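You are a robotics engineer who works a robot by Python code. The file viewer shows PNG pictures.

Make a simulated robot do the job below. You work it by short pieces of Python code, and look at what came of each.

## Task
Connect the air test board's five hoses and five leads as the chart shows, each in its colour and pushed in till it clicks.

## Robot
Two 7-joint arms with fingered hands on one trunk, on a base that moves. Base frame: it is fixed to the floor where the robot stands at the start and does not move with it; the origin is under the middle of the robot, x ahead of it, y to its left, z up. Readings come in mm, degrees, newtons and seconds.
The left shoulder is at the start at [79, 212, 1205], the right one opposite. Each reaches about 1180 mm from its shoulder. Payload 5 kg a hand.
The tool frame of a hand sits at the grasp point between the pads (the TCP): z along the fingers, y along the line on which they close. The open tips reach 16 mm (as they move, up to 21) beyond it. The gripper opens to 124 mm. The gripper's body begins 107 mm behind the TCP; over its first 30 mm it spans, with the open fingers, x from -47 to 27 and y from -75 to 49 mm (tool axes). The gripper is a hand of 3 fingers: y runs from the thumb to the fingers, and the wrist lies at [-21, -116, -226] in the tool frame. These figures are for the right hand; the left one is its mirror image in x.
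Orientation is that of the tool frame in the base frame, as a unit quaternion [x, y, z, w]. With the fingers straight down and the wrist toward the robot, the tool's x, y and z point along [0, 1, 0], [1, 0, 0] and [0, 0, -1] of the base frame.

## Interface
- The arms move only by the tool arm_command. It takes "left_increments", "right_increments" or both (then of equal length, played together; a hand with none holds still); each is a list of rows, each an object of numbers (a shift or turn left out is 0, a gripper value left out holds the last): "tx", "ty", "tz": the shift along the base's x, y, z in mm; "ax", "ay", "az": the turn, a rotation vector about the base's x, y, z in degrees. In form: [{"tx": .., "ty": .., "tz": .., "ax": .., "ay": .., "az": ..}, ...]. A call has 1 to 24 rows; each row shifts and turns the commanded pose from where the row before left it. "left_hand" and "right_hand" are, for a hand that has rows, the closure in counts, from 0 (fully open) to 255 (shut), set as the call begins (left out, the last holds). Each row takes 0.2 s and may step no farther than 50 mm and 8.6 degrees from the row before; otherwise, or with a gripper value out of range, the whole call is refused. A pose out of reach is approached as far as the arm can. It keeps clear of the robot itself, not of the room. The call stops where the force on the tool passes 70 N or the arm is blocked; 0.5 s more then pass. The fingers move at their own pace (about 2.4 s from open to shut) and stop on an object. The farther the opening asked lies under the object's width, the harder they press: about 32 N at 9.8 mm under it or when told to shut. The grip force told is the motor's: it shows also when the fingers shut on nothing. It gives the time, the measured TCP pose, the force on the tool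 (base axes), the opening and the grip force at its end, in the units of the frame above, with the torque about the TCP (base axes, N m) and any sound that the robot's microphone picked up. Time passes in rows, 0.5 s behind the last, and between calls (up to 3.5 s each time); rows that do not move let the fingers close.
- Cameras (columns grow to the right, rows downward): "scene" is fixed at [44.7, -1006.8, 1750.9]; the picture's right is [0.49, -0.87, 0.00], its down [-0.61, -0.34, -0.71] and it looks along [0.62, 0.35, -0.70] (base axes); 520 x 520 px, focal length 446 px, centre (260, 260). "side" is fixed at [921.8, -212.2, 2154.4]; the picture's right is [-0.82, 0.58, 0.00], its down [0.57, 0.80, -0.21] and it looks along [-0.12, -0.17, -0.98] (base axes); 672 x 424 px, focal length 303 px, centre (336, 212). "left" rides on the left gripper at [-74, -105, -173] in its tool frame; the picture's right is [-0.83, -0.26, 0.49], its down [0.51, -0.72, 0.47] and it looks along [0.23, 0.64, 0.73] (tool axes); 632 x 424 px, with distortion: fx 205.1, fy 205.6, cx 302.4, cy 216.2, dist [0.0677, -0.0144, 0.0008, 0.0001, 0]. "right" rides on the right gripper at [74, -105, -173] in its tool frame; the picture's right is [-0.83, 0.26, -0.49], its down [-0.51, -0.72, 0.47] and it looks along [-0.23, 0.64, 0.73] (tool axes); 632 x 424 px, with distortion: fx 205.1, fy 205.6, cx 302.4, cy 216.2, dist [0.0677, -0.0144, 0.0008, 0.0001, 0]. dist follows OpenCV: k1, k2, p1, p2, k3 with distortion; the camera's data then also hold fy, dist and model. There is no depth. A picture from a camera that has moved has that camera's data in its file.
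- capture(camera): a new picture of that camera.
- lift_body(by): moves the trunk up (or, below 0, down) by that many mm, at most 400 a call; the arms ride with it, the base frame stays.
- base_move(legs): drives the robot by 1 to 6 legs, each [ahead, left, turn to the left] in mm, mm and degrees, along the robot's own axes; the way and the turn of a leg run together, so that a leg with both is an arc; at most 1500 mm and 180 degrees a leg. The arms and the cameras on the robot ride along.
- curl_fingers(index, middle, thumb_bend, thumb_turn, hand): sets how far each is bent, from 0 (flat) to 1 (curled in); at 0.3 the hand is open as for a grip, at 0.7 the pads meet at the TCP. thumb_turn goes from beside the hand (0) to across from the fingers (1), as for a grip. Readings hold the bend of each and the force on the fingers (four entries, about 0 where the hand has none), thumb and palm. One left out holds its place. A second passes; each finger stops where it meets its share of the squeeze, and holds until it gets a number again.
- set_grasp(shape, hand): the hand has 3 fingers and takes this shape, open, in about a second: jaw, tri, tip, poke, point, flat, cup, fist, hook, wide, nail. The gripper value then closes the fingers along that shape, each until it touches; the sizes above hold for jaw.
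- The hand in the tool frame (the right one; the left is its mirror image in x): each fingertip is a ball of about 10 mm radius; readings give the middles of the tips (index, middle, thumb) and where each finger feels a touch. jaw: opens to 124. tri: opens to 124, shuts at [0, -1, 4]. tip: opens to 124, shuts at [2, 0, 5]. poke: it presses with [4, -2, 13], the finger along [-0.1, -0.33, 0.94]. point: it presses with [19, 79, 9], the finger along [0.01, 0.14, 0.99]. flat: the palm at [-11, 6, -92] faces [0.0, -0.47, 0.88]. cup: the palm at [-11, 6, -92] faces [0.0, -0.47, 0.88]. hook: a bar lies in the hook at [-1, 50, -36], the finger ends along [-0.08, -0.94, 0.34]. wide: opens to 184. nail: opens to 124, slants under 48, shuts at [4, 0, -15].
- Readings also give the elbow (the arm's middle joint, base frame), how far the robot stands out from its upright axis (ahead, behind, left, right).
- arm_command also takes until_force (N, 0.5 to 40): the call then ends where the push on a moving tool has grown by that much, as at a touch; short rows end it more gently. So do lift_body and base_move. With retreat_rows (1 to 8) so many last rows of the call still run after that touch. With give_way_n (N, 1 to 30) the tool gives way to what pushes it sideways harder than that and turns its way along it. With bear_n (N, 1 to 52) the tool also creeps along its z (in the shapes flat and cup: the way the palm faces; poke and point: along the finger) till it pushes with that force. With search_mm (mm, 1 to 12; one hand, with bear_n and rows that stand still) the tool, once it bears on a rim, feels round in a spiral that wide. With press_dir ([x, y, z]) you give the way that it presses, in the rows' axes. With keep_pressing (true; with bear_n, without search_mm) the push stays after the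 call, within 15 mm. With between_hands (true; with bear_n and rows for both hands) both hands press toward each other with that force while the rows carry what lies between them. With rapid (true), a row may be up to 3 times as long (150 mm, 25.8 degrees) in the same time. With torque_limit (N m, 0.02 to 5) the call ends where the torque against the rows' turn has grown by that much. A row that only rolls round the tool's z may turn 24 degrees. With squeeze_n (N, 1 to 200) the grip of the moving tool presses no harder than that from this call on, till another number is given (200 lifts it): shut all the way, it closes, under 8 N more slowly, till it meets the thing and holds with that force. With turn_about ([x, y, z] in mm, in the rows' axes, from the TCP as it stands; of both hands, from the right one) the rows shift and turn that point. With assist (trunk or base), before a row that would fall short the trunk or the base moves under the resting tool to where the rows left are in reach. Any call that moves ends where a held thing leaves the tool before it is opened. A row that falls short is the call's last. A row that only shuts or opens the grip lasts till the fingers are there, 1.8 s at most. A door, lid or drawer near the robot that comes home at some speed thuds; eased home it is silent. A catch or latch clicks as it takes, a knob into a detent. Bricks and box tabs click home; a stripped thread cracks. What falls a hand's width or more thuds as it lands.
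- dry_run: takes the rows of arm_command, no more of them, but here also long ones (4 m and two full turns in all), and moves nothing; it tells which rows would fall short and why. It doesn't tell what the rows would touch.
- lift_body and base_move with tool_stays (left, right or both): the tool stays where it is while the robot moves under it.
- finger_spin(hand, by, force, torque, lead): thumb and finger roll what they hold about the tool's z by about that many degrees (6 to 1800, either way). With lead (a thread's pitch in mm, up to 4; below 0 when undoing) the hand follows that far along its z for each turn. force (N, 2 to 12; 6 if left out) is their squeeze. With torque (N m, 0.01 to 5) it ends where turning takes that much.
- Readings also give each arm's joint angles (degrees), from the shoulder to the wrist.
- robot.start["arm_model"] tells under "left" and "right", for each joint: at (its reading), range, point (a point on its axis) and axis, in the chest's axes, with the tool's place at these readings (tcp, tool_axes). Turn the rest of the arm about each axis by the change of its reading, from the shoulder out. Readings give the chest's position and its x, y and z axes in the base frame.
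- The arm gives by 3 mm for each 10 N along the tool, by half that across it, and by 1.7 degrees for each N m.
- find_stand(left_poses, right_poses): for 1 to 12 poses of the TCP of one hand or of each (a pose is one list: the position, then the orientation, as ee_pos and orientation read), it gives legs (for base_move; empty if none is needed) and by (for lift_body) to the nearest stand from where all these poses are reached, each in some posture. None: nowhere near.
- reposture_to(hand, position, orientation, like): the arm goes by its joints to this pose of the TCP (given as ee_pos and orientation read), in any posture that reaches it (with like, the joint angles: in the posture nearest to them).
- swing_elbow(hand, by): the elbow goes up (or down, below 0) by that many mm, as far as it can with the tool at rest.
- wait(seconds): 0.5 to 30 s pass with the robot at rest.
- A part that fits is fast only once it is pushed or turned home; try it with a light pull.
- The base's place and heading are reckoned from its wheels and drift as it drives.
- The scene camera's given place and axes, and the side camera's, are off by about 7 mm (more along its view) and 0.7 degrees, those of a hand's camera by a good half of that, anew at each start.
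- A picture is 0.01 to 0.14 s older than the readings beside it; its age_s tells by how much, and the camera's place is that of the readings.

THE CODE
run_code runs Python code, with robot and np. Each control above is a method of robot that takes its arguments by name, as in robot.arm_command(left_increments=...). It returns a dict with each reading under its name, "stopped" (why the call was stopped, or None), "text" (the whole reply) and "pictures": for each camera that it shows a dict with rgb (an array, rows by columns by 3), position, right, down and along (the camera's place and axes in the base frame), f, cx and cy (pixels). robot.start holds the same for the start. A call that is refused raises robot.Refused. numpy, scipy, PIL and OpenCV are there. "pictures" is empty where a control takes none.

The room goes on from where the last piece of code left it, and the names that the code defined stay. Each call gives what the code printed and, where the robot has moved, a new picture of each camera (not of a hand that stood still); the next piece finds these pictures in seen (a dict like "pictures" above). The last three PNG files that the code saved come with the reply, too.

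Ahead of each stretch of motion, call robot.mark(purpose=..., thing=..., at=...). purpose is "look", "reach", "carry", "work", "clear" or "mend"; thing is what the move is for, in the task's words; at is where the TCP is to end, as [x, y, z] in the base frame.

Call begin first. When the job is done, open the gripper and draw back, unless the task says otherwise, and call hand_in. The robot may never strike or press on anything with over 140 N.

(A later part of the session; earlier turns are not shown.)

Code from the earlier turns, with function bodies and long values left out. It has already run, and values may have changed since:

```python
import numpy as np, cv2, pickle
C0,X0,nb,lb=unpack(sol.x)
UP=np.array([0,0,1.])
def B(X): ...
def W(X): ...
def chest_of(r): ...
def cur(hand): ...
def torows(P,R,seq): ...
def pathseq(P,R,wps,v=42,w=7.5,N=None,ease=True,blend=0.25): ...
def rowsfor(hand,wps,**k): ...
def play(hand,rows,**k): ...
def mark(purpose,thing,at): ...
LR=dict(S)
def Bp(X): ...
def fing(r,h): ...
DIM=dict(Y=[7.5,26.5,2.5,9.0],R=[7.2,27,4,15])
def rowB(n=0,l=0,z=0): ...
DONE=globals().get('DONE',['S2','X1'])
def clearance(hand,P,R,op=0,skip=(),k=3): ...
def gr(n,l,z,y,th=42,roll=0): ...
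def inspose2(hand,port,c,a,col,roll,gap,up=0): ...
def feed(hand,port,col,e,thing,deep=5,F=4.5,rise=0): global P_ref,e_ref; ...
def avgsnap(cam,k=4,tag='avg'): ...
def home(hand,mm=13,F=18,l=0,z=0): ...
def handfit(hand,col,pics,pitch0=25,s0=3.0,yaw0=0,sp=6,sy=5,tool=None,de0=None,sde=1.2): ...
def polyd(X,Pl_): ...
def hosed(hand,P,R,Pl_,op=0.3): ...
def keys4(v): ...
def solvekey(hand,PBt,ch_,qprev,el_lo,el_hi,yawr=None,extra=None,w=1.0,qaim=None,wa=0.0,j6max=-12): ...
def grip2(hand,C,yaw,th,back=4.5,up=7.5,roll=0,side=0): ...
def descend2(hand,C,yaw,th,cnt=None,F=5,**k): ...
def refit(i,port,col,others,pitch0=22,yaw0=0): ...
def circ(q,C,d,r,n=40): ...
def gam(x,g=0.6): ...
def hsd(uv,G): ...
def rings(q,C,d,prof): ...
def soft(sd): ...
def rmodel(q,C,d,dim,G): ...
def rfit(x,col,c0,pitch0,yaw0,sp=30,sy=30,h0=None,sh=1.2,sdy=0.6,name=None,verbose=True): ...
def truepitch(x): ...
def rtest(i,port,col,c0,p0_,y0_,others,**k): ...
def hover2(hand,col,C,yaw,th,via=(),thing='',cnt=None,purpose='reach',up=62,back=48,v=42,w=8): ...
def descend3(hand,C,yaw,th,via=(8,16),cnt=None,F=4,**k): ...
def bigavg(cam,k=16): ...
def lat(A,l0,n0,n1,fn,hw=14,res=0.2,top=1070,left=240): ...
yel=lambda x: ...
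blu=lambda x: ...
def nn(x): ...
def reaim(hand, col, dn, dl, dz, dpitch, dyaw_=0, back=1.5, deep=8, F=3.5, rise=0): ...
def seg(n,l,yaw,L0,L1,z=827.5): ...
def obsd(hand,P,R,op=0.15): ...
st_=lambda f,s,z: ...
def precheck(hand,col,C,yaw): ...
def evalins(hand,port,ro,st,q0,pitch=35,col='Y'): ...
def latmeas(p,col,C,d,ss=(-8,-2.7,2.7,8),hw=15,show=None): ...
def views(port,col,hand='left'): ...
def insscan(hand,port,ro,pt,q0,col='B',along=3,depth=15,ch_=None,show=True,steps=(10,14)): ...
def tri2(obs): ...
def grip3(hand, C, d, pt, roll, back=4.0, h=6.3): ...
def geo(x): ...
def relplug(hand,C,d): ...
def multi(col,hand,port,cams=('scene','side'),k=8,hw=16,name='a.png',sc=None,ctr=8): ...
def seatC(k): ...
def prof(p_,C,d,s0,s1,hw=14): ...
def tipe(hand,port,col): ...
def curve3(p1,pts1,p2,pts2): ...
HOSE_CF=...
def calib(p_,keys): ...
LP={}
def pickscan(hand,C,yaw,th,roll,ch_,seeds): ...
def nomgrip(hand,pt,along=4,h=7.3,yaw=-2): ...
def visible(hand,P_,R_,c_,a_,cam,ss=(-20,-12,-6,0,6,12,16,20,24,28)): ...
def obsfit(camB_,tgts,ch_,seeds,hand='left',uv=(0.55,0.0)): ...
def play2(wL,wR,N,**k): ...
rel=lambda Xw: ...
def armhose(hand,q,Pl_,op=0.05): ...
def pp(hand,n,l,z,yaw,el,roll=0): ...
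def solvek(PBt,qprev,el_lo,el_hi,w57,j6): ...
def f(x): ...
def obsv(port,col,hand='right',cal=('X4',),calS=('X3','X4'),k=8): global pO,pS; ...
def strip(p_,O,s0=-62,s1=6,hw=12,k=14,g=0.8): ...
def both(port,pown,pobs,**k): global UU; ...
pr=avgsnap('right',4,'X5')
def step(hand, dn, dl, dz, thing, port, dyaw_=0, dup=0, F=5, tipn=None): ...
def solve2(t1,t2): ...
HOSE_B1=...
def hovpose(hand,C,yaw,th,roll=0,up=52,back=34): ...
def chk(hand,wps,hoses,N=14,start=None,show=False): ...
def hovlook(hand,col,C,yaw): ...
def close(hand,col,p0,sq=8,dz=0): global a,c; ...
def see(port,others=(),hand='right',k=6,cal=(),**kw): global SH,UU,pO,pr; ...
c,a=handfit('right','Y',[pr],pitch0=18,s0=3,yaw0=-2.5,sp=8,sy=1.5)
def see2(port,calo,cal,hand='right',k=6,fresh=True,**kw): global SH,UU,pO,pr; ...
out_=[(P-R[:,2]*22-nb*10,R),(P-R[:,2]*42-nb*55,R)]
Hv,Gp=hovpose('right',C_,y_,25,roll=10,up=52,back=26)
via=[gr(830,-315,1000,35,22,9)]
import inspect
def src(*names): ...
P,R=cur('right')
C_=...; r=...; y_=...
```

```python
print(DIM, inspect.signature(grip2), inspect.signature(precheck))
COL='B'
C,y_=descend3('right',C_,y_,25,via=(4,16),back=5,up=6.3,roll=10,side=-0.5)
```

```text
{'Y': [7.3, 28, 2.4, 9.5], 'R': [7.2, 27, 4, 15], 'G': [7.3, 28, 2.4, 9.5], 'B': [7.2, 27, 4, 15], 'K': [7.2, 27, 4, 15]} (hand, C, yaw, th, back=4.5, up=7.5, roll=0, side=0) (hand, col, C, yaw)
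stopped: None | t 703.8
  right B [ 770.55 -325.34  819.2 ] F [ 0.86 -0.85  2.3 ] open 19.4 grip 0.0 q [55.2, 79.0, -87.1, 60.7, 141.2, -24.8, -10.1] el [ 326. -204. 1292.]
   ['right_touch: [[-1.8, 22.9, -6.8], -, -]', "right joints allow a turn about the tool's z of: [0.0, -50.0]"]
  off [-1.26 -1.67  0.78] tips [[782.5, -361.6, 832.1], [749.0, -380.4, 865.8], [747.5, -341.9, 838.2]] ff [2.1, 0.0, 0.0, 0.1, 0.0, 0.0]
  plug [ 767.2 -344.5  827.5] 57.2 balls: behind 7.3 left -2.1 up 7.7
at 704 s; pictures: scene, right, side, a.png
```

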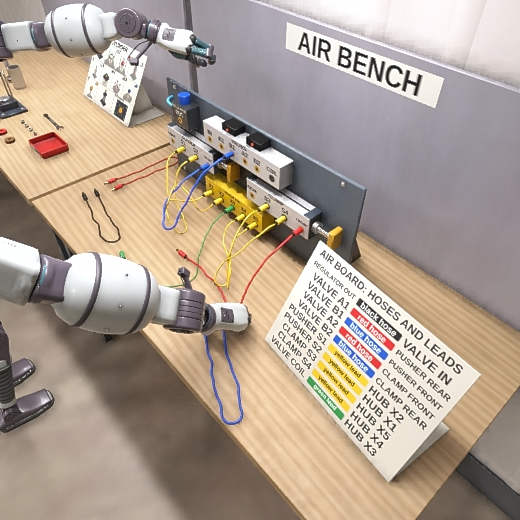

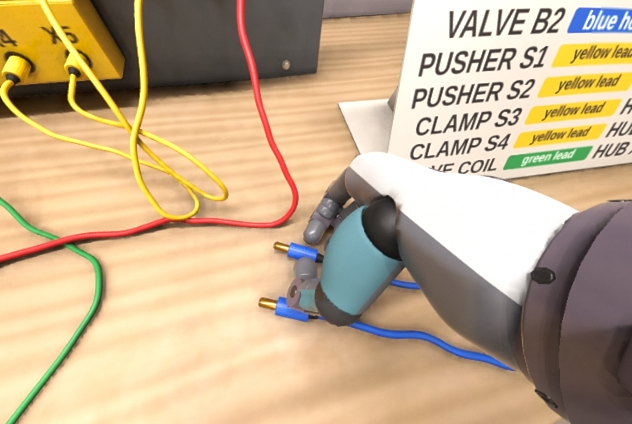

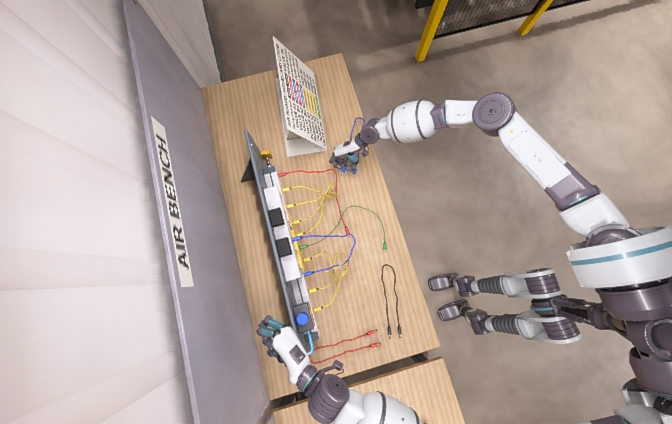

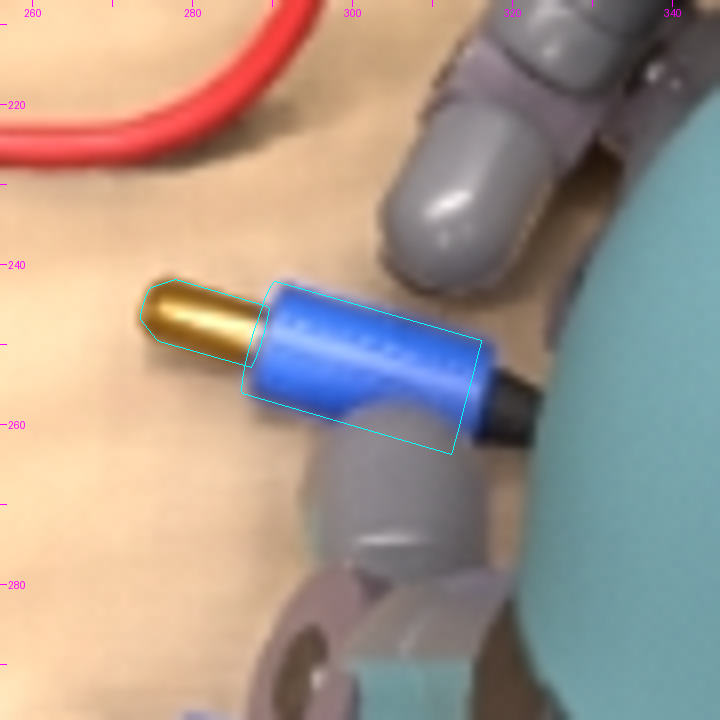

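```python
close('right','B',25)
print(c,a)
```

```text
stopped: None | t 705.5
  right B [ 770.57 -323.41  817.9 ] F [ 0.48 -0.14  0.6 ] open 8.3 grip 4.1 q [55.2, 79.0, -87.1, 60.8, 141.1, -24.9, -10.0] el [ 326. -204. 1292.]
   ['left_mean force: [0.11, -0.02, 0.09]', 'right_mean force: [-0.23, -0.34, 1.65]', 'right_touch: [[4.3, 6.1, -12.5], -, [2.4, -6.3, -13.7]]', "right joints allow a turn about the tool's z of: [0.0, -50.0]"]
  tips [[5.9, 13.6, -14.6], [-12.1, -3.5, -66.2], [4.0, -16.2, -16.9]] ff [2.4, 0.0, 0.1, 0.1, 2.4, 0.0] bend [0.74, 0.98, 0.5, 1.0] mom [-0.03  0.03  0.01]
  tips [[778.2, -355.8, 831.0], [749.0, -382.2, 872.6], [752.3, -342.2, 837.5]]
in hand: centre [ 7.72 -1.93 -6.78] pitch 22.9 yaw -3.3 along 6.1 dy -0.29 h 7.2 (prior 7.3) score 363
[ 7.72 -1.93 -6.78] [ 0.92 -0.06  0.39]
at 706 s; pictures: scene, right, side, fit.png
```

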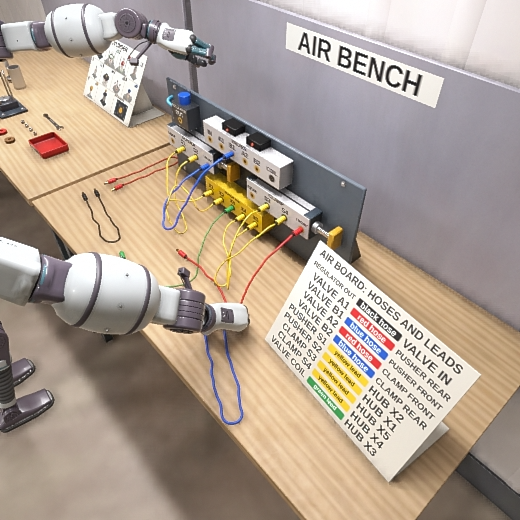

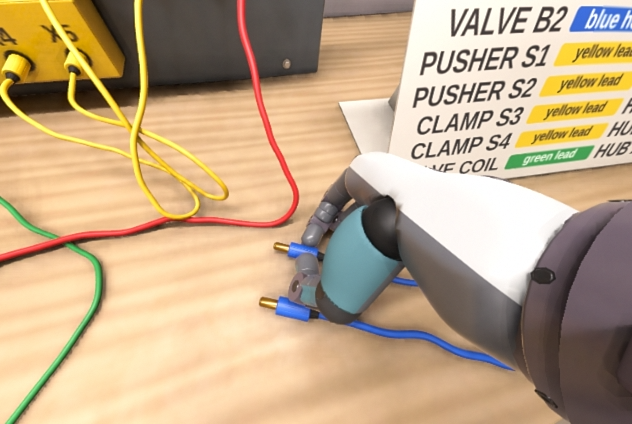

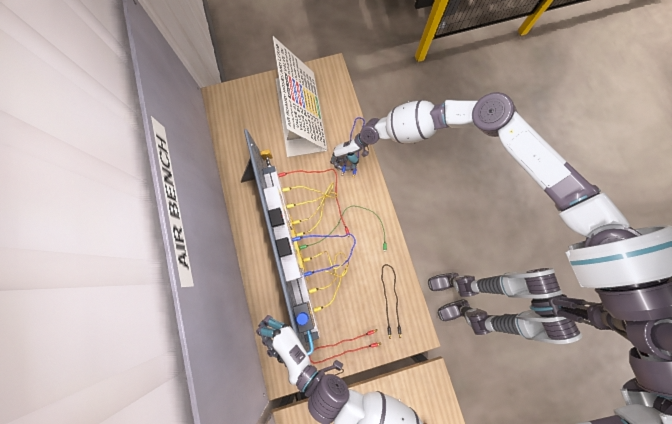

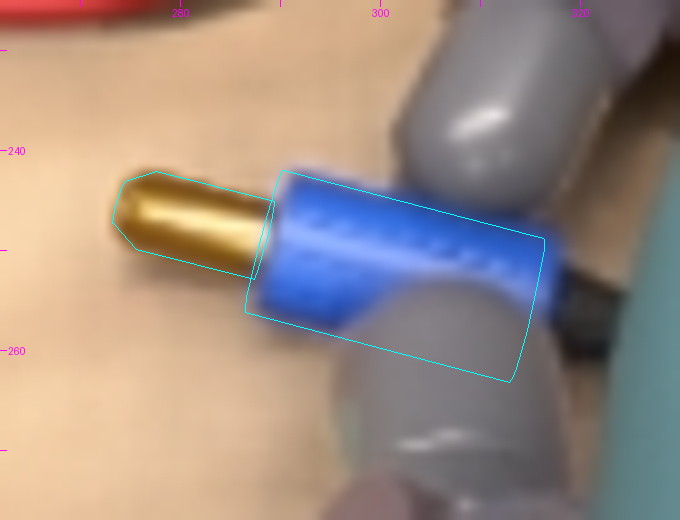

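```python
ch=chest_of(LR)
for ro in (-10,-5,0,4,8,12,16):
    P_,R_=inspose2('right','CR',c,a,'B',ro,-15)
    print(ro,clearance('right',P_,R_,0,skip=('CR',),k=4),hosed('right',P_,R_,HOSE_B1,0.1))
Pi,Ri=inspose2('right','CR',c,a,'B',4,20,up=-1); print(Bp(Pi))
P,R=cur('right')
wps=[(P+UP*25+W([3,4,0]),R),pp('right',800,-300,930,40,10,10),pp('right',890,-190,985,12,8,6),pp('right',965,-145,983,0,2,4),(Pi,Ri)]
o=chk('right',wps,[HOSE_B1,HOSE_CF],N=16,show=True)
```

```text
-10 [(0.6, 'sol', 'cam'), (3.8, 'valves', 'cam'), (9.4, 'clamp', 'index'), (10.1, 'B1', 'palm')] (-7, 'palm')
-5 [(3.6, 'sol', 'cam'), (9.4, 'clamp', 'index'), (11.8, 'B1', 'thumb'), (14.4, 'valves', 'cam')] (2, 'palm')
0 [(9.4, 'clamp', 'index'), (10.3, 'sol', 'cam'), (13.6, 'B1', 'thumb'), (14.0, 'S3', 'index')] (11, 'thumb')
4 [(9.4, 'clamp', 'index'), (11.0, 'S3', 'index'), (16.0, 'sol', 'cam'), (16.3, 'B1', 'thumb')] (15, 'thumb')
8 [(7.6, 'S3', 'index'), (9.4, 'clamp', 'index'), (20.1, 'B1', 'thumb'), (21.4, 'sol', 'cam')] (20, 'thumb')
12 [(4.2, 'S3', 'index'), (9.4, 'clamp', 'index'), (24.7, 'B1', 'thumb'), (26.2, 'sol', 'cam')] (26, 'thumb')
16 [(0.4, 'S3', 'index'), (9.4, 'clamp', 'index'), (26.6, 'valves', 'thumb'), (29.8, 'B1', 'thumb')] (32, 'thumb')
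[ 996.77 -140.97  972.64]
  worst ((40, 'sol', 'cam'), array([ 997., -141.,  973.]), array([ 80.,  60., -88.,  81.,  44., -77., 133.]), np.float64(0.0), array([ 490., -158., 1296.]))
  end ((40, 'sol', 'cam'), array([ 997., -141.,  973.]), array([ 80.,  60., -88.,  81.,  44., -77., 133.]), np.float64(0.0), array([ 490., -158., 1296.])) max err 0.0
  hoses [(19, 'thumb'), (4, 'index')] margin 28 camarm (-94, 52) every row is in reach
    (69, 'chart', 'index') [ 770. -340.  843.] [ 59.  81. -89.  65. 136. -24.  -3.] [ 313. -231. 1310.] [(285, 'thumb'), (4, 'index')]
    (78, 'chart', 'index') [ 776. -331.  866.] [ 62.  84. -91.  70. 128. -22.   9.] [ 301. -235. 1325.] [(279, 'thumb'), (23, 'index')]
    (87, 'chart', 'index') [ 784. -322.  885.] [ 66.  85. -93.  74. 119. -20.  23.] [ 291. -238. 1336.] [(254, 'thumb'), (28, 'index')]
    (97, 'chart', 'index') [ 791. -313.  904.] [ 69.  87. -95.  78. 107. -19.  39.] [ 281. -240. 1344.] [(248, 'thumb'), (42, 'index')]
    (107, 'chart', 'index') [ 799. -302.  922.] [ 71.  88. -95.  82.  92. -19.  58.] [ 273. -241. 1351.] [(231, 'thumb'), (51, 'index')]
    (119, 'chart', 'index') [ 811. -287.  936.] [ 72.  89. -94.  86.  74. -22.  79.] [ 270. -241. 1353.] [(223, 'thumb'), (62, 'index')]
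    (133, 'chart', 'index') [ 825. -270.  945.] [ 73.  88. -93.  90.  60. -27.  97.] [ 275. -241. 1353.] [(192, 'thumb'), (67, 'index')]
    (149, 'chart', 'index') [ 839. -252.  954.] [ 73.  87. -93.  93.  51. -33. 109.] [ 284. -240. 1350.] [(171, 'thumb'), (69, 'index')]
    (165, 'chart', 'index') [ 854. -234.  963.] [ 74.  86. -92.  95.  45. -40. 118.] [ 296. -238. 1346.] [(165, 'thumb'), (76, 'index')]
    (165, 'clamp', 'index') [ 868. -217.  972.] [ 75.  84. -91.  97.  42. -47. 125.] [ 312. -235. 1341.] [(140, 'thumb'), (87, 'index')]
    (152, 'clamp', 'index') [ 884. -199.  980.] [ 76.  81. -90.  98.  40. -54. 130.] [ 333. -230. 1335.] [(111, 'thumb'), (102, 'index')]
    (135, 'clamp', 'index') [ 904. -183.  984.] [ 77.  77. -89.  97.  39. -61. 134.] [ 362. -222. 1327.] [(88, 'thumb'), (114, 'index')]
    (115, 'clamp', 'index') [ 926. -169.  984.] [ 78.  73. -89.  95.  40. -67. 135.] [ 395. -210. 1318.] [(68, 'thumb'), (122, 'index')]
    (93, 'clamp', 'index') [ 948. -156.  983.] [ 79.  68. -88.  91.  41. -72. 136.] [ 429. -195. 1309.] [(45, 'thumb'), (133, 'index')]
    (69, 'clamp', 'index') [ 972. -146.  980.] [ 80.  64. -88.  87.  42. -76. 136.] [ 462. -177. 1302.] [(30, 'thumb'), (139, 'index')]
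    (40, 'sol', 'cam') [ 997. -141.  973.] [ 80.  60. -88.  81.  44. -77. 133.] [ 490. -158. 1296.] [(19, 'thumb'), (134, 'index')]
at 706 s; pictures: scene, side
```

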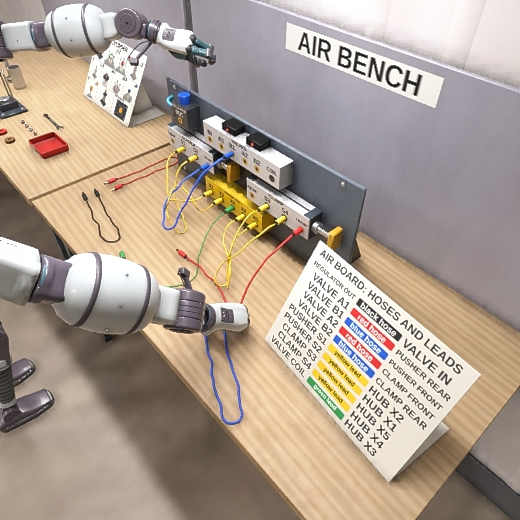

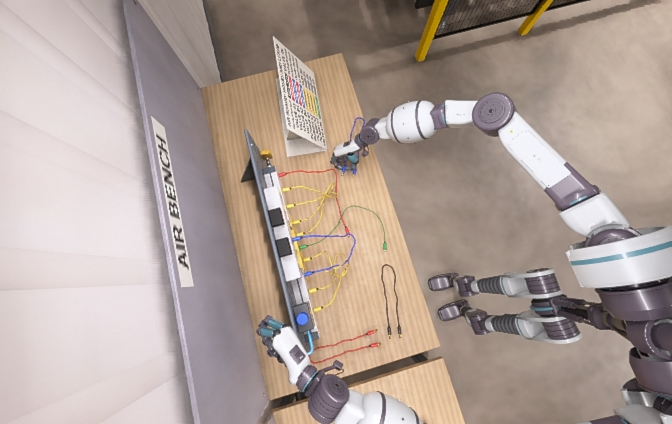

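```python
Pi,Ri=inspose2('right','CR',c,a,'B',6,20,up=-1)
P,R=cur('right')
wps=[(P+UP*25+W([3,4,0]),R),pp('right',800,-300,930,40,10,10),pp('right',890,-190,985,12,8,7),pp('right',965,-145,980,0,2,6),(Pi,Ri)]
mark('carry','blue hose plug to CLAMP REAR',Pi)
rows=rowsfor('right',wps,v=26,w=6); print(len(rows))
r=play('right',rows,squeeze_n=200,right_hand=255); fing(r,'right')
p=avgsnap('right',3,'at CR'); c,a=handfit('right','B',[p],pitch0=23,s0=3.8,yaw0=-3,sp=5,de0=7.2)
see2('CR',('S3','X5'),('PF','S3'))
```

```text
17
stopped: None | t 709.5
  right B [1002.18 -116.27  972.5 ] F [0.37 0.14 0.4 ] open 5.5 grip 14.4 q [80.8, 60.1, -88.0, 80.5, 45.8, -75.5, 131.9] el [ 492. -137. 1298.]
   ['right_touch: [[4.3, 6.0, -7.2], -, [4.4, -8.3, -8.3]]', "right joints allow a turn about the tool's z of: [80.0, -360.0]"]
  tips [[6.5, 13.1, -14.2], [-12.4, -2.6, -71.5], [2.8, -14.9, -16.2]] ff [14.0, 0.0, 0.0, 0.0, 12.6, 0.0] bend [0.74, 1.0, 0.5, 1.0] mom [ 0.01 -0.05 -0.01]
in hand: centre [ 8.43 -1.46 -6.79] pitch 17.9 yaw -1.6 along 6.2 dy -0.39 h 6.8 (prior 7.2) score 448
  cal right {'S3': [2.1, 1.4, 0.9, 0.5], 'X5': [1.5, 1.4, 1.4, 1.5]}
   offset 1.08 [ 0.91 -0.41]
  cal left {'PF': [2.3, 2.0, 1.9, 1.8], 'S3': [-1.6, -1.1, -0.2, 1.3]}
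   offset 1.20 [-0.47  0.89]
at 711 s; pictures: scene, right, side, fit.png, a.png
```

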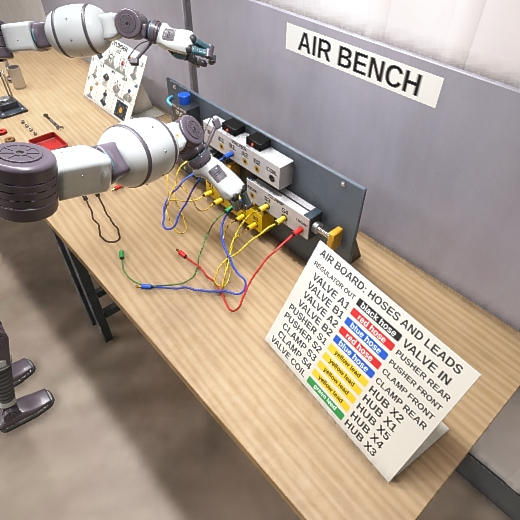

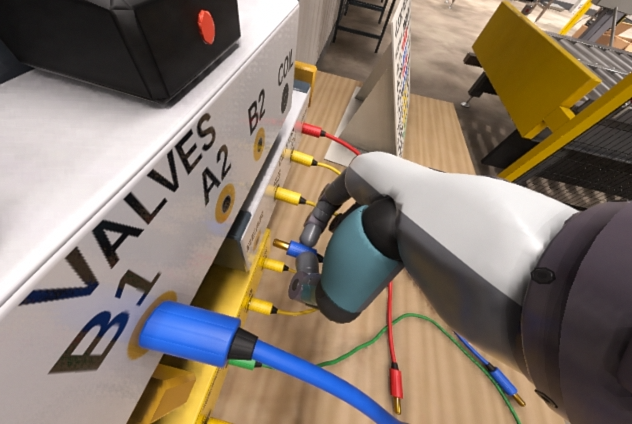

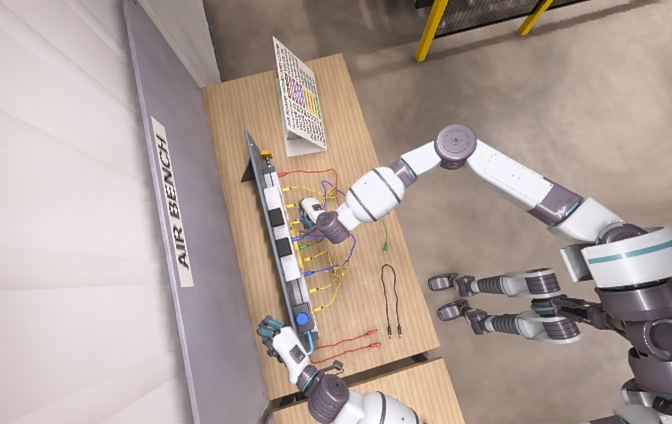

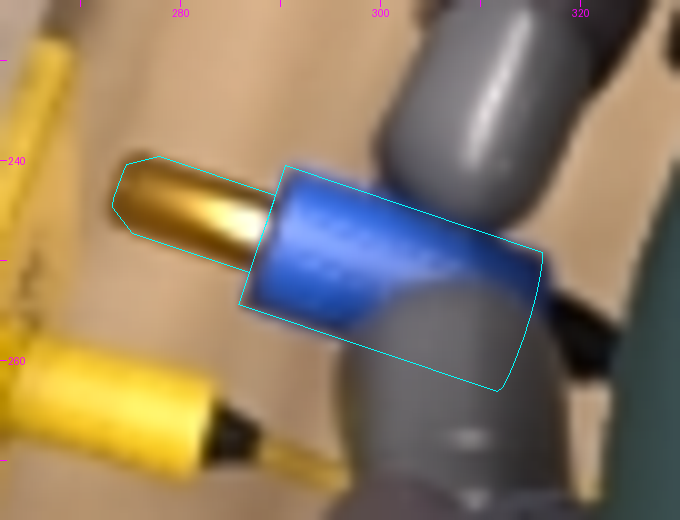

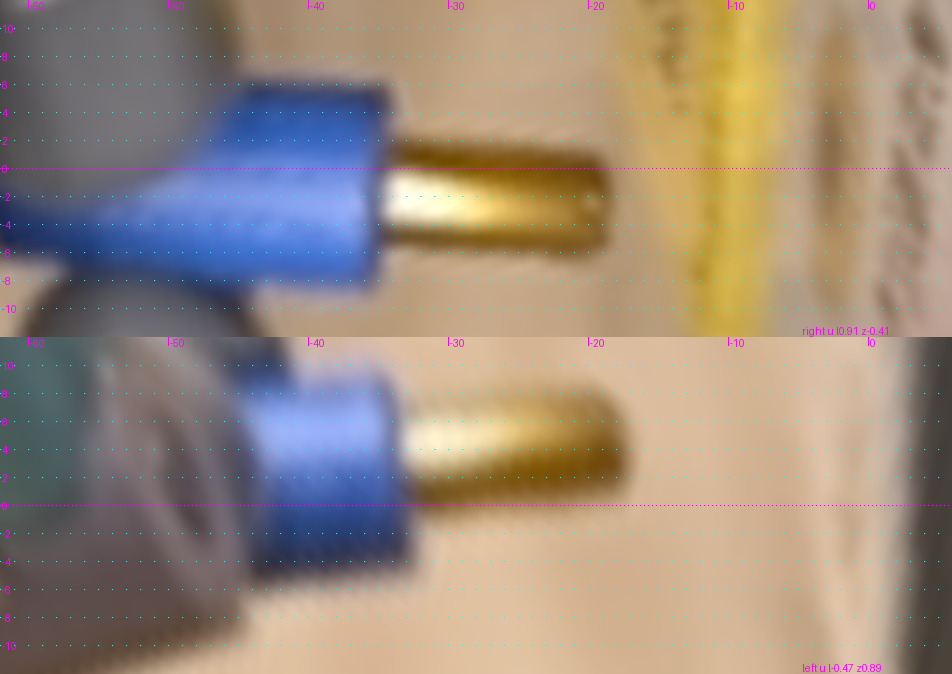

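```python
print(tipe('right','CR','B'))
for ro in (4,6,8,10):
  for up in (0,2):
    P_,R_=inspose2('right','CR',c,a,'B',ro,-15,up=up)
    print(ro,up,clearance('right',P_,R_,0,skip=('CR',),k=4),hosed('right',P_,R_,HOSE_B1,0.1))
```

```text
(array([-19.52,  -0.02,   2.52]), array([-1.91,  3.85]))
4 0 [(9.2, 'clamp', 'index'), (10.3, 'sol', 'cam'), (11.5, 'S3', 'index'), (14.1, 'B1', 'thumb')] (16, 'thumb')
4 2 [(9.4, 'clamp', 'index'), (10.5, 'S3', 'index'), (12.1, 'sol', 'cam'), (16.1, 'B1', 'thumb')] (16, 'thumb')
6 0 [(9.2, 'clamp', 'index'), (9.8, 'S3', 'index'), (13.6, 'sol', 'cam'), (16.2, 'B1', 'thumb')] (18, 'thumb')
6 2 [(8.7, 'S3', 'index'), (9.4, 'clamp', 'index'), (15.1, 'sol', 'cam'), (18.1, 'B1', 'thumb')] (19, 'thumb')
8 0 [(8.1, 'S3', 'index'), (9.2, 'clamp', 'index'), (16.5, 'sol', 'cam'), (18.6, 'B1', 'thumb')] (21, 'thumb')
8 2 [(7.1, 'S3', 'index'), (9.3, 'clamp', 'index'), (18.0, 'sol', 'cam'), (20.3, 'B1', 'thumb')] (21, 'thumb')
10 0 [(6.4, 'S3', 'index'), (9.2, 'clamp', 'index'), (19.3, 'sol', 'cam'), (21.1, 'B1', 'thumb')] (24, 'thumb')
10 2 [(5.4, 'S3', 'index'), (9.3, 'clamp', 'index'), (20.6, 'sol', 'cam'), (22.7, 'B1', 'thumb')] (24, 'thumb')
at 711 s; pictures: none, as the robot has not moved
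```

```python
step('right',13.5,0.7,-4.2,'blue hose plug into CLAMP REAR','CR',0.8,-4.5)
see2('CR',('S3','X5'),('PF','S3'))
```

```text
stopped: None | t 712.3
  right B [1015.29 -118.16  972.1 ] F [ 0.64 -0.29  0.1 ] open 6.0 grip 14.4 q [81.8, 56.9, -87.7, 74.9, 48.6, -77.7, 126.1] el [ 514. -126. 1296.]
   ['right_touch: [[5.0, 6.0, -7.9], -, [2.9, -8.2, -9.3]]', "right joints allow a turn about the tool's z of: [90.0, -90.0]"]
  moved [13.11 -1.9  -0.4 ] missed by [ 0.41 -2.12  1.11]
  cal right {'S3': [0.1, -0.1, -0.4, -1.1], 'X5': [-0.2, -0.7, -0.8, -0.7]}
   offset -0.77 [ 0.91 -0.42]
  cal left {'PF': [1.9, 1.7, 1.6, 1.5], 'S3': [-1.3, -1.5, -0.6, 0.8]}
   offset 0.85 [-0.47  0.89]
at 712 s; pictures: scene, right, side, a.png
```

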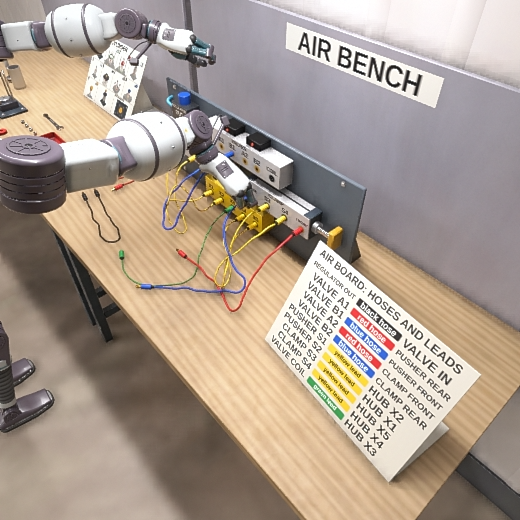

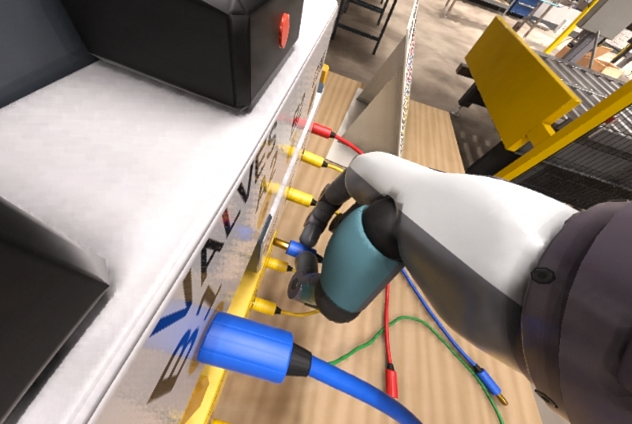

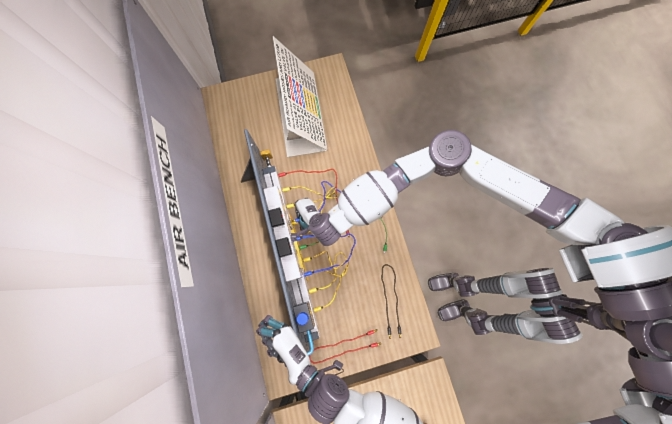

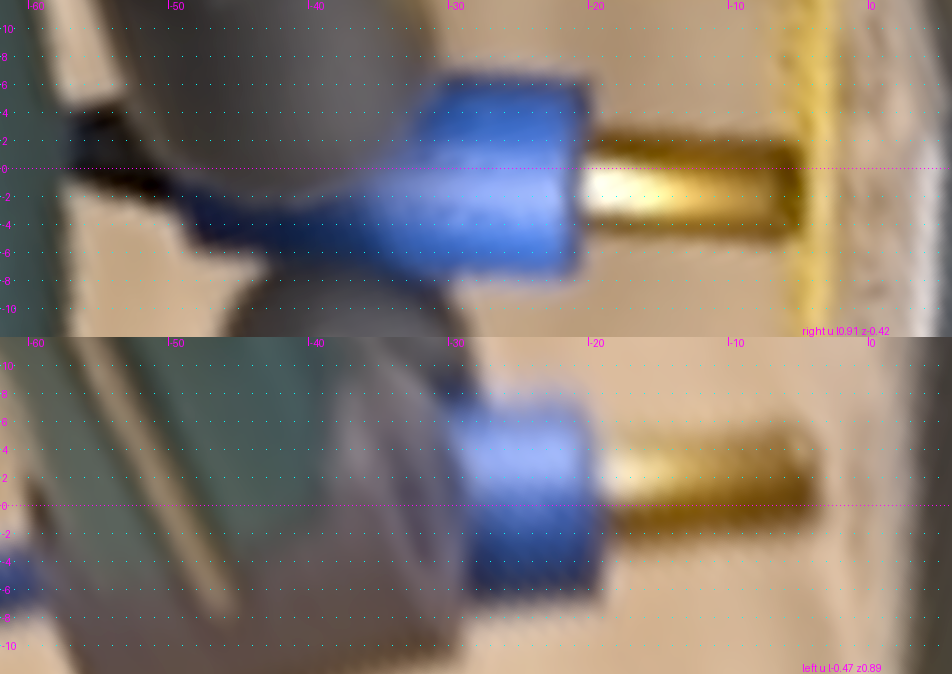

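```python
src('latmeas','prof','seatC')
c,a=handfit('right','B',[pr],pitch0=16,s0=3.8,yaw0=-2,sp=5,de0=7.0)
print(tipe('right','CR','B'))
solve2(-1.7,1.9); print(np.degrees(solve2(-0.065,0.085)))
print(LR['right_touch'],LR['right_fingertips'])
```

```text
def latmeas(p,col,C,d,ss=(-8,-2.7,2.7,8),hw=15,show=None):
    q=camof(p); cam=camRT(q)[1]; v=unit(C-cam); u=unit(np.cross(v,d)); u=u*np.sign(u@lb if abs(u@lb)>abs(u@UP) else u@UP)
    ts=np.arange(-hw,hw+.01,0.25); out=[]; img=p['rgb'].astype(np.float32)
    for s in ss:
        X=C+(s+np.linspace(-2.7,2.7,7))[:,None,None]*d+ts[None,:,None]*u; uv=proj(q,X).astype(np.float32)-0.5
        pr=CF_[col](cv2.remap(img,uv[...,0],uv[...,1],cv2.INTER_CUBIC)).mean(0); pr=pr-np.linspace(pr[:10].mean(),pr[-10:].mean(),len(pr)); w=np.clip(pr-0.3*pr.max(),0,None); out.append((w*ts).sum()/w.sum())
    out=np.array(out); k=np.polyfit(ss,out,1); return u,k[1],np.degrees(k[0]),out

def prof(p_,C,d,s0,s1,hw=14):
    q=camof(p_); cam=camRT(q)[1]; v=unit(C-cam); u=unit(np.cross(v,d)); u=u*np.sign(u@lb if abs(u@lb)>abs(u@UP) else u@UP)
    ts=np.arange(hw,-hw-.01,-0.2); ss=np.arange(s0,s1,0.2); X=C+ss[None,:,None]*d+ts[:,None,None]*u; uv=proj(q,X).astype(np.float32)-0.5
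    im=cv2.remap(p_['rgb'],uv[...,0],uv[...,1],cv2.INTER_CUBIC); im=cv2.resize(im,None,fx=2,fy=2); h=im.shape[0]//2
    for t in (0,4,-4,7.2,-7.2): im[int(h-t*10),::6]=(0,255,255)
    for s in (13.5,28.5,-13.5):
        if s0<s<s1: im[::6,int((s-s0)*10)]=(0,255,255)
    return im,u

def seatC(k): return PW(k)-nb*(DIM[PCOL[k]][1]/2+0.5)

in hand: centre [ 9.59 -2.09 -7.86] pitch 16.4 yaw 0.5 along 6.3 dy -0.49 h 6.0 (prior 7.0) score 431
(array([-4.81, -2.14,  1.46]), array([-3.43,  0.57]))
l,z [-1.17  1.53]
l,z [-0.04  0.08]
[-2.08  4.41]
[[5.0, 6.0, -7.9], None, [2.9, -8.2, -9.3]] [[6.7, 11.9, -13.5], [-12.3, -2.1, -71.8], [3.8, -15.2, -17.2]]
at 712 s; pictures: fit.png
```

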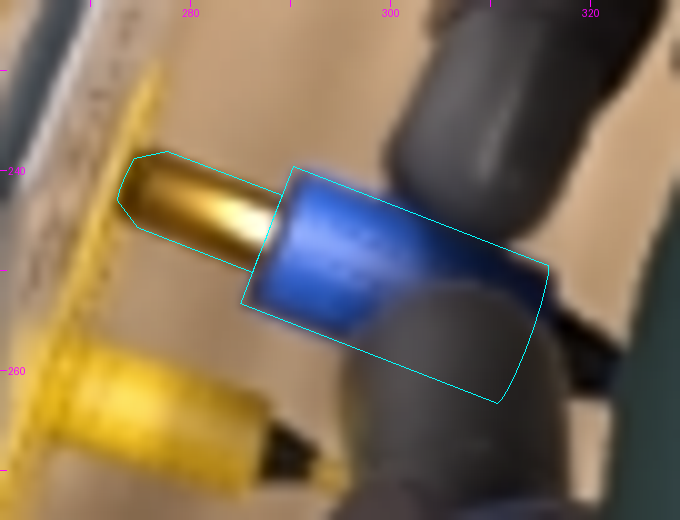

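```python
r=feed('right','CR','B',np.array([-4.6,-1.2,1.6]),'blue hose plug into CLAMP REAR',deep=6.5,F=3.6)
see2('CR',('S3','X5'),('PF','S3'))
```

```text
stopped: stopped in row 9 (right hand): the force on the tool changed by as much as was asked; the commanded pose now lies on the row's line, as far along as the tool got | t 714.6
  right B [1020.09 -118.7   969.5 ] F [-2.48 -2.22 -1.1 ] open 5.2 grip 22.2 q [81.6, 56.0, -87.4, 73.6, 48.5, -77.5, 125.7] el [ 519. -116. 1294.]
   ['right_touch: [[8.6, 6.2, -6.5], -, [6.8, -7.5, -8.8]]', "right joints allow a turn about the tool's z of: [80.0, -90.0]", "stopped in row 9 (right hand): the force on the tool changed by as much as was asked; the commanded pose now lies on the row's line, as far along as the tool got"]
  tip at [ 0.2  -1.74 -1.  ]
  cal right {'S3': [-0.4, 1.2, 0.8, -0.1], 'X5': [0.4, 0.0, -0.1, -0.3]}
   offset 0.06 [ 0.91 -0.41]
  cal left {'PF': [0.5, 0.4, 0.3, 0.2], 'S3': [1.7, -0.6, -1.0, 0.1]}
   offset -0.13 [-0.47  0.88]
at 715 s; pictures: scene, right, side, a.png
```

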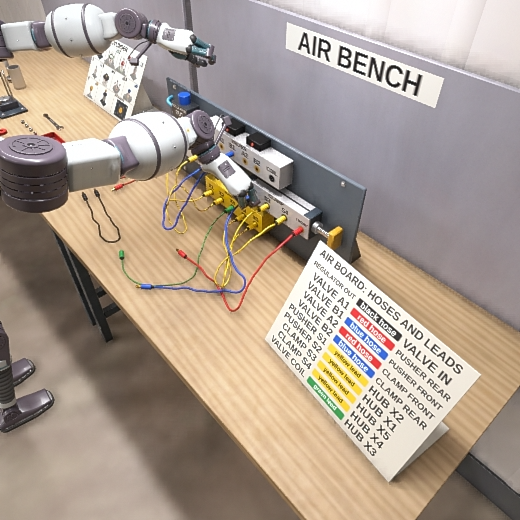

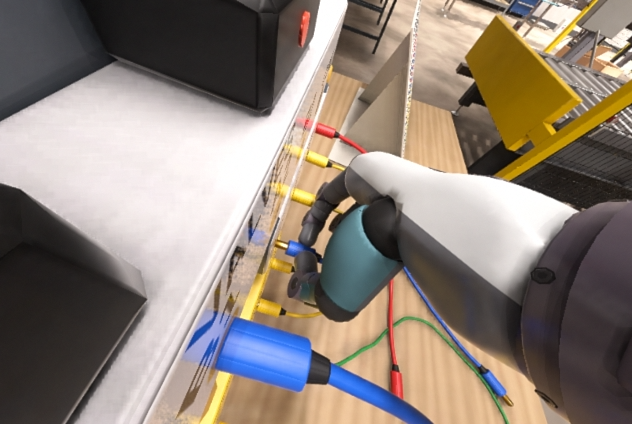

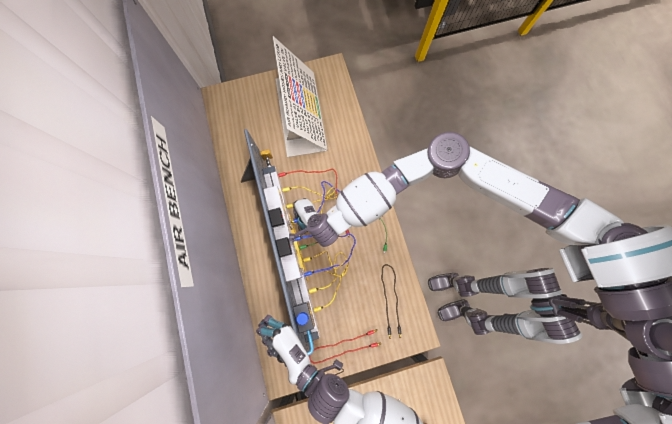

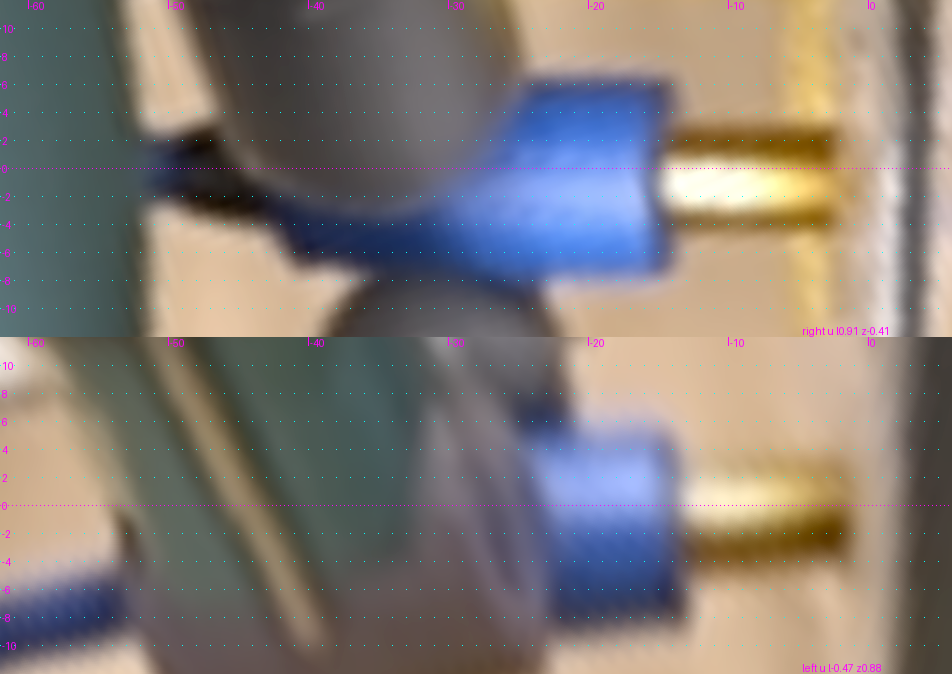

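```python
ok=home('right',7.2,14,l=1.5,z=0.8); print(ok, B(LR['right_force']))
see2('CR',('S3','X5'),('PF',))
```

```text
stopped: None | t 716.6
  right B [1025.57 -116.21  970.9 ] F [-8.99 -0.82  0.6 ] open 4.5 grip 32.2 q [81.7, 55.4, -87.2, 72.7, 48.5, -77.5, 125.3] el [ 523. -114. 1293.]
   ['right_touch: [[3.2, 5.7, -9.0], -, [2.6, -8.7, -8.0]]', "right joints allow a turn about the tool's z of: [80.0, -90.0]"]
  tip at [5.67 0.75 0.4 ]
  tips [[6.4, 12.2, -13.8], [-12.3, -2.1, -71.8], [3.0, -15.2, -15.7]] ff [27.0, 0.0, 0.0, 0.0, 28.3, 0.0] bend [0.74, 1.0, 0.5, 1.0] mom [-0.02 -0.09  0.  ]
False [-8.99 -0.82  0.6 ]
  cal right {'S3': [0.8, 2.0, 2.7, 1.6], 'X5': [0.7, 0.7, 0.1, -0.0]}
   offset 1.10 [ 0.91 -0.42]
  cal left {'PF': [0.3, 0.2, 0.1, 0.0]}
   offset 0.06 [-0.47  0.88]
at 717 s; pictures: scene, right, side, a.png
```

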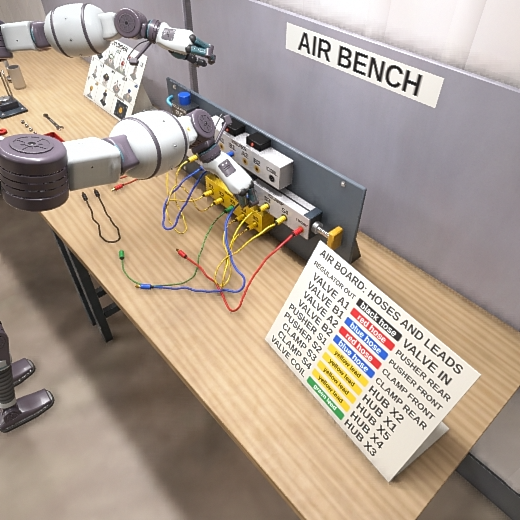

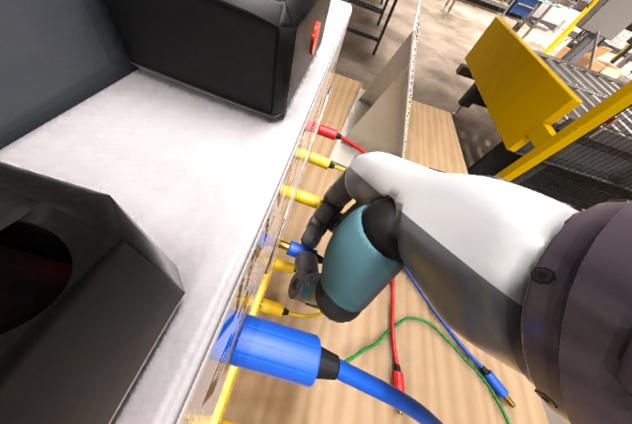

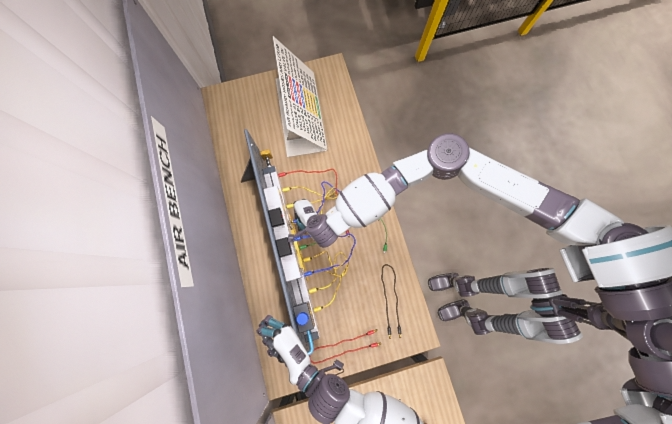

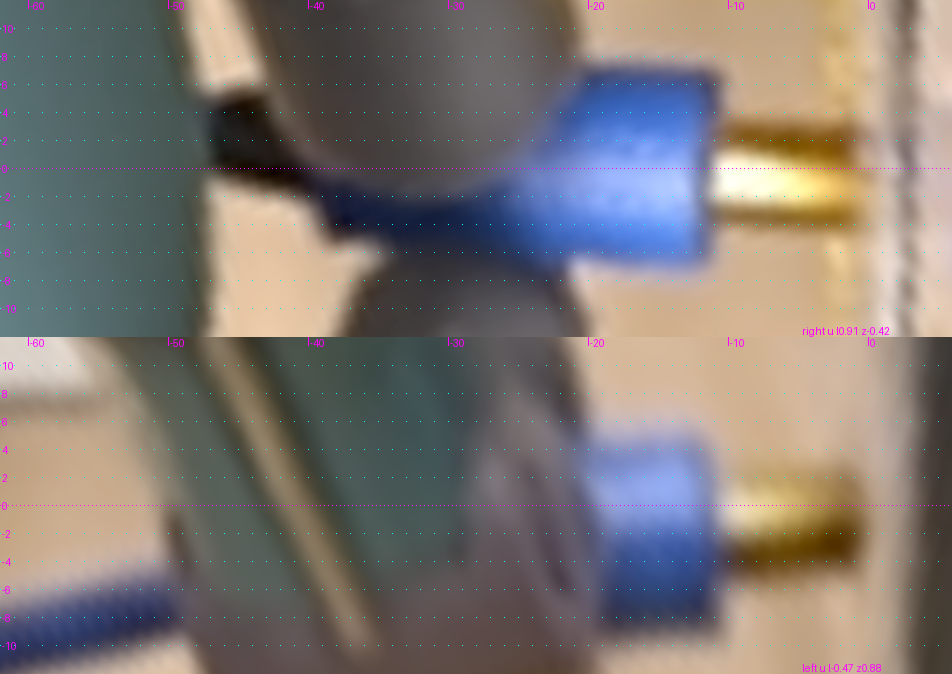

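```python
ok=home('right',14.4,16,l=1.0,z=2.2); print(ok, B(LR['right_force']))
see2('CR',('S3','X5'),('PF',))
```

```text
stopped: None | t 719.5
  right B [1037.07 -117.54  973.7 ] F [-14.96  -2.54   2.  ] open 4.5 grip 31.8 q [81.9, 53.8, -86.7, 69.9, 48.6, -77.3, 124.2] el [ 534. -105. 1291.]
   ['right_touch: [[1.8, 6.5, -7.8], -, [-0.2, -8.3, -7.2]]', "right joints allow a turn about the tool's z of: [70.0, -90.0]", 'heard: snap']
  tip at [17.18 -0.57  3.2 ]
  tips [[6.4, 12.2, -13.8], [-12.3, -2.1, -71.8], [1.4, -14.0, -15.9]] ff [31.3, 0.0, 0.0, 0.0, 27.1, 0.0] bend [0.74, 1.0, 0.5, 1.0] mom [ 0.02 -0.09 -0.09]
True [-14.96  -2.54   2.  ]
  cal right {'S3': [-14.8, 13.2, -3.1, -4.8], 'X5': [-4.9, -4.5, -2.4, 1.3]}
   offset -2.27 [ 0.91 -0.42]
  cal left {'PF': [0.7, 0.6, 0.4, 0.3]}
   offset 0.35 [-0.47  0.88]
at 720 s; pictures: scene, right, side, a.png
```

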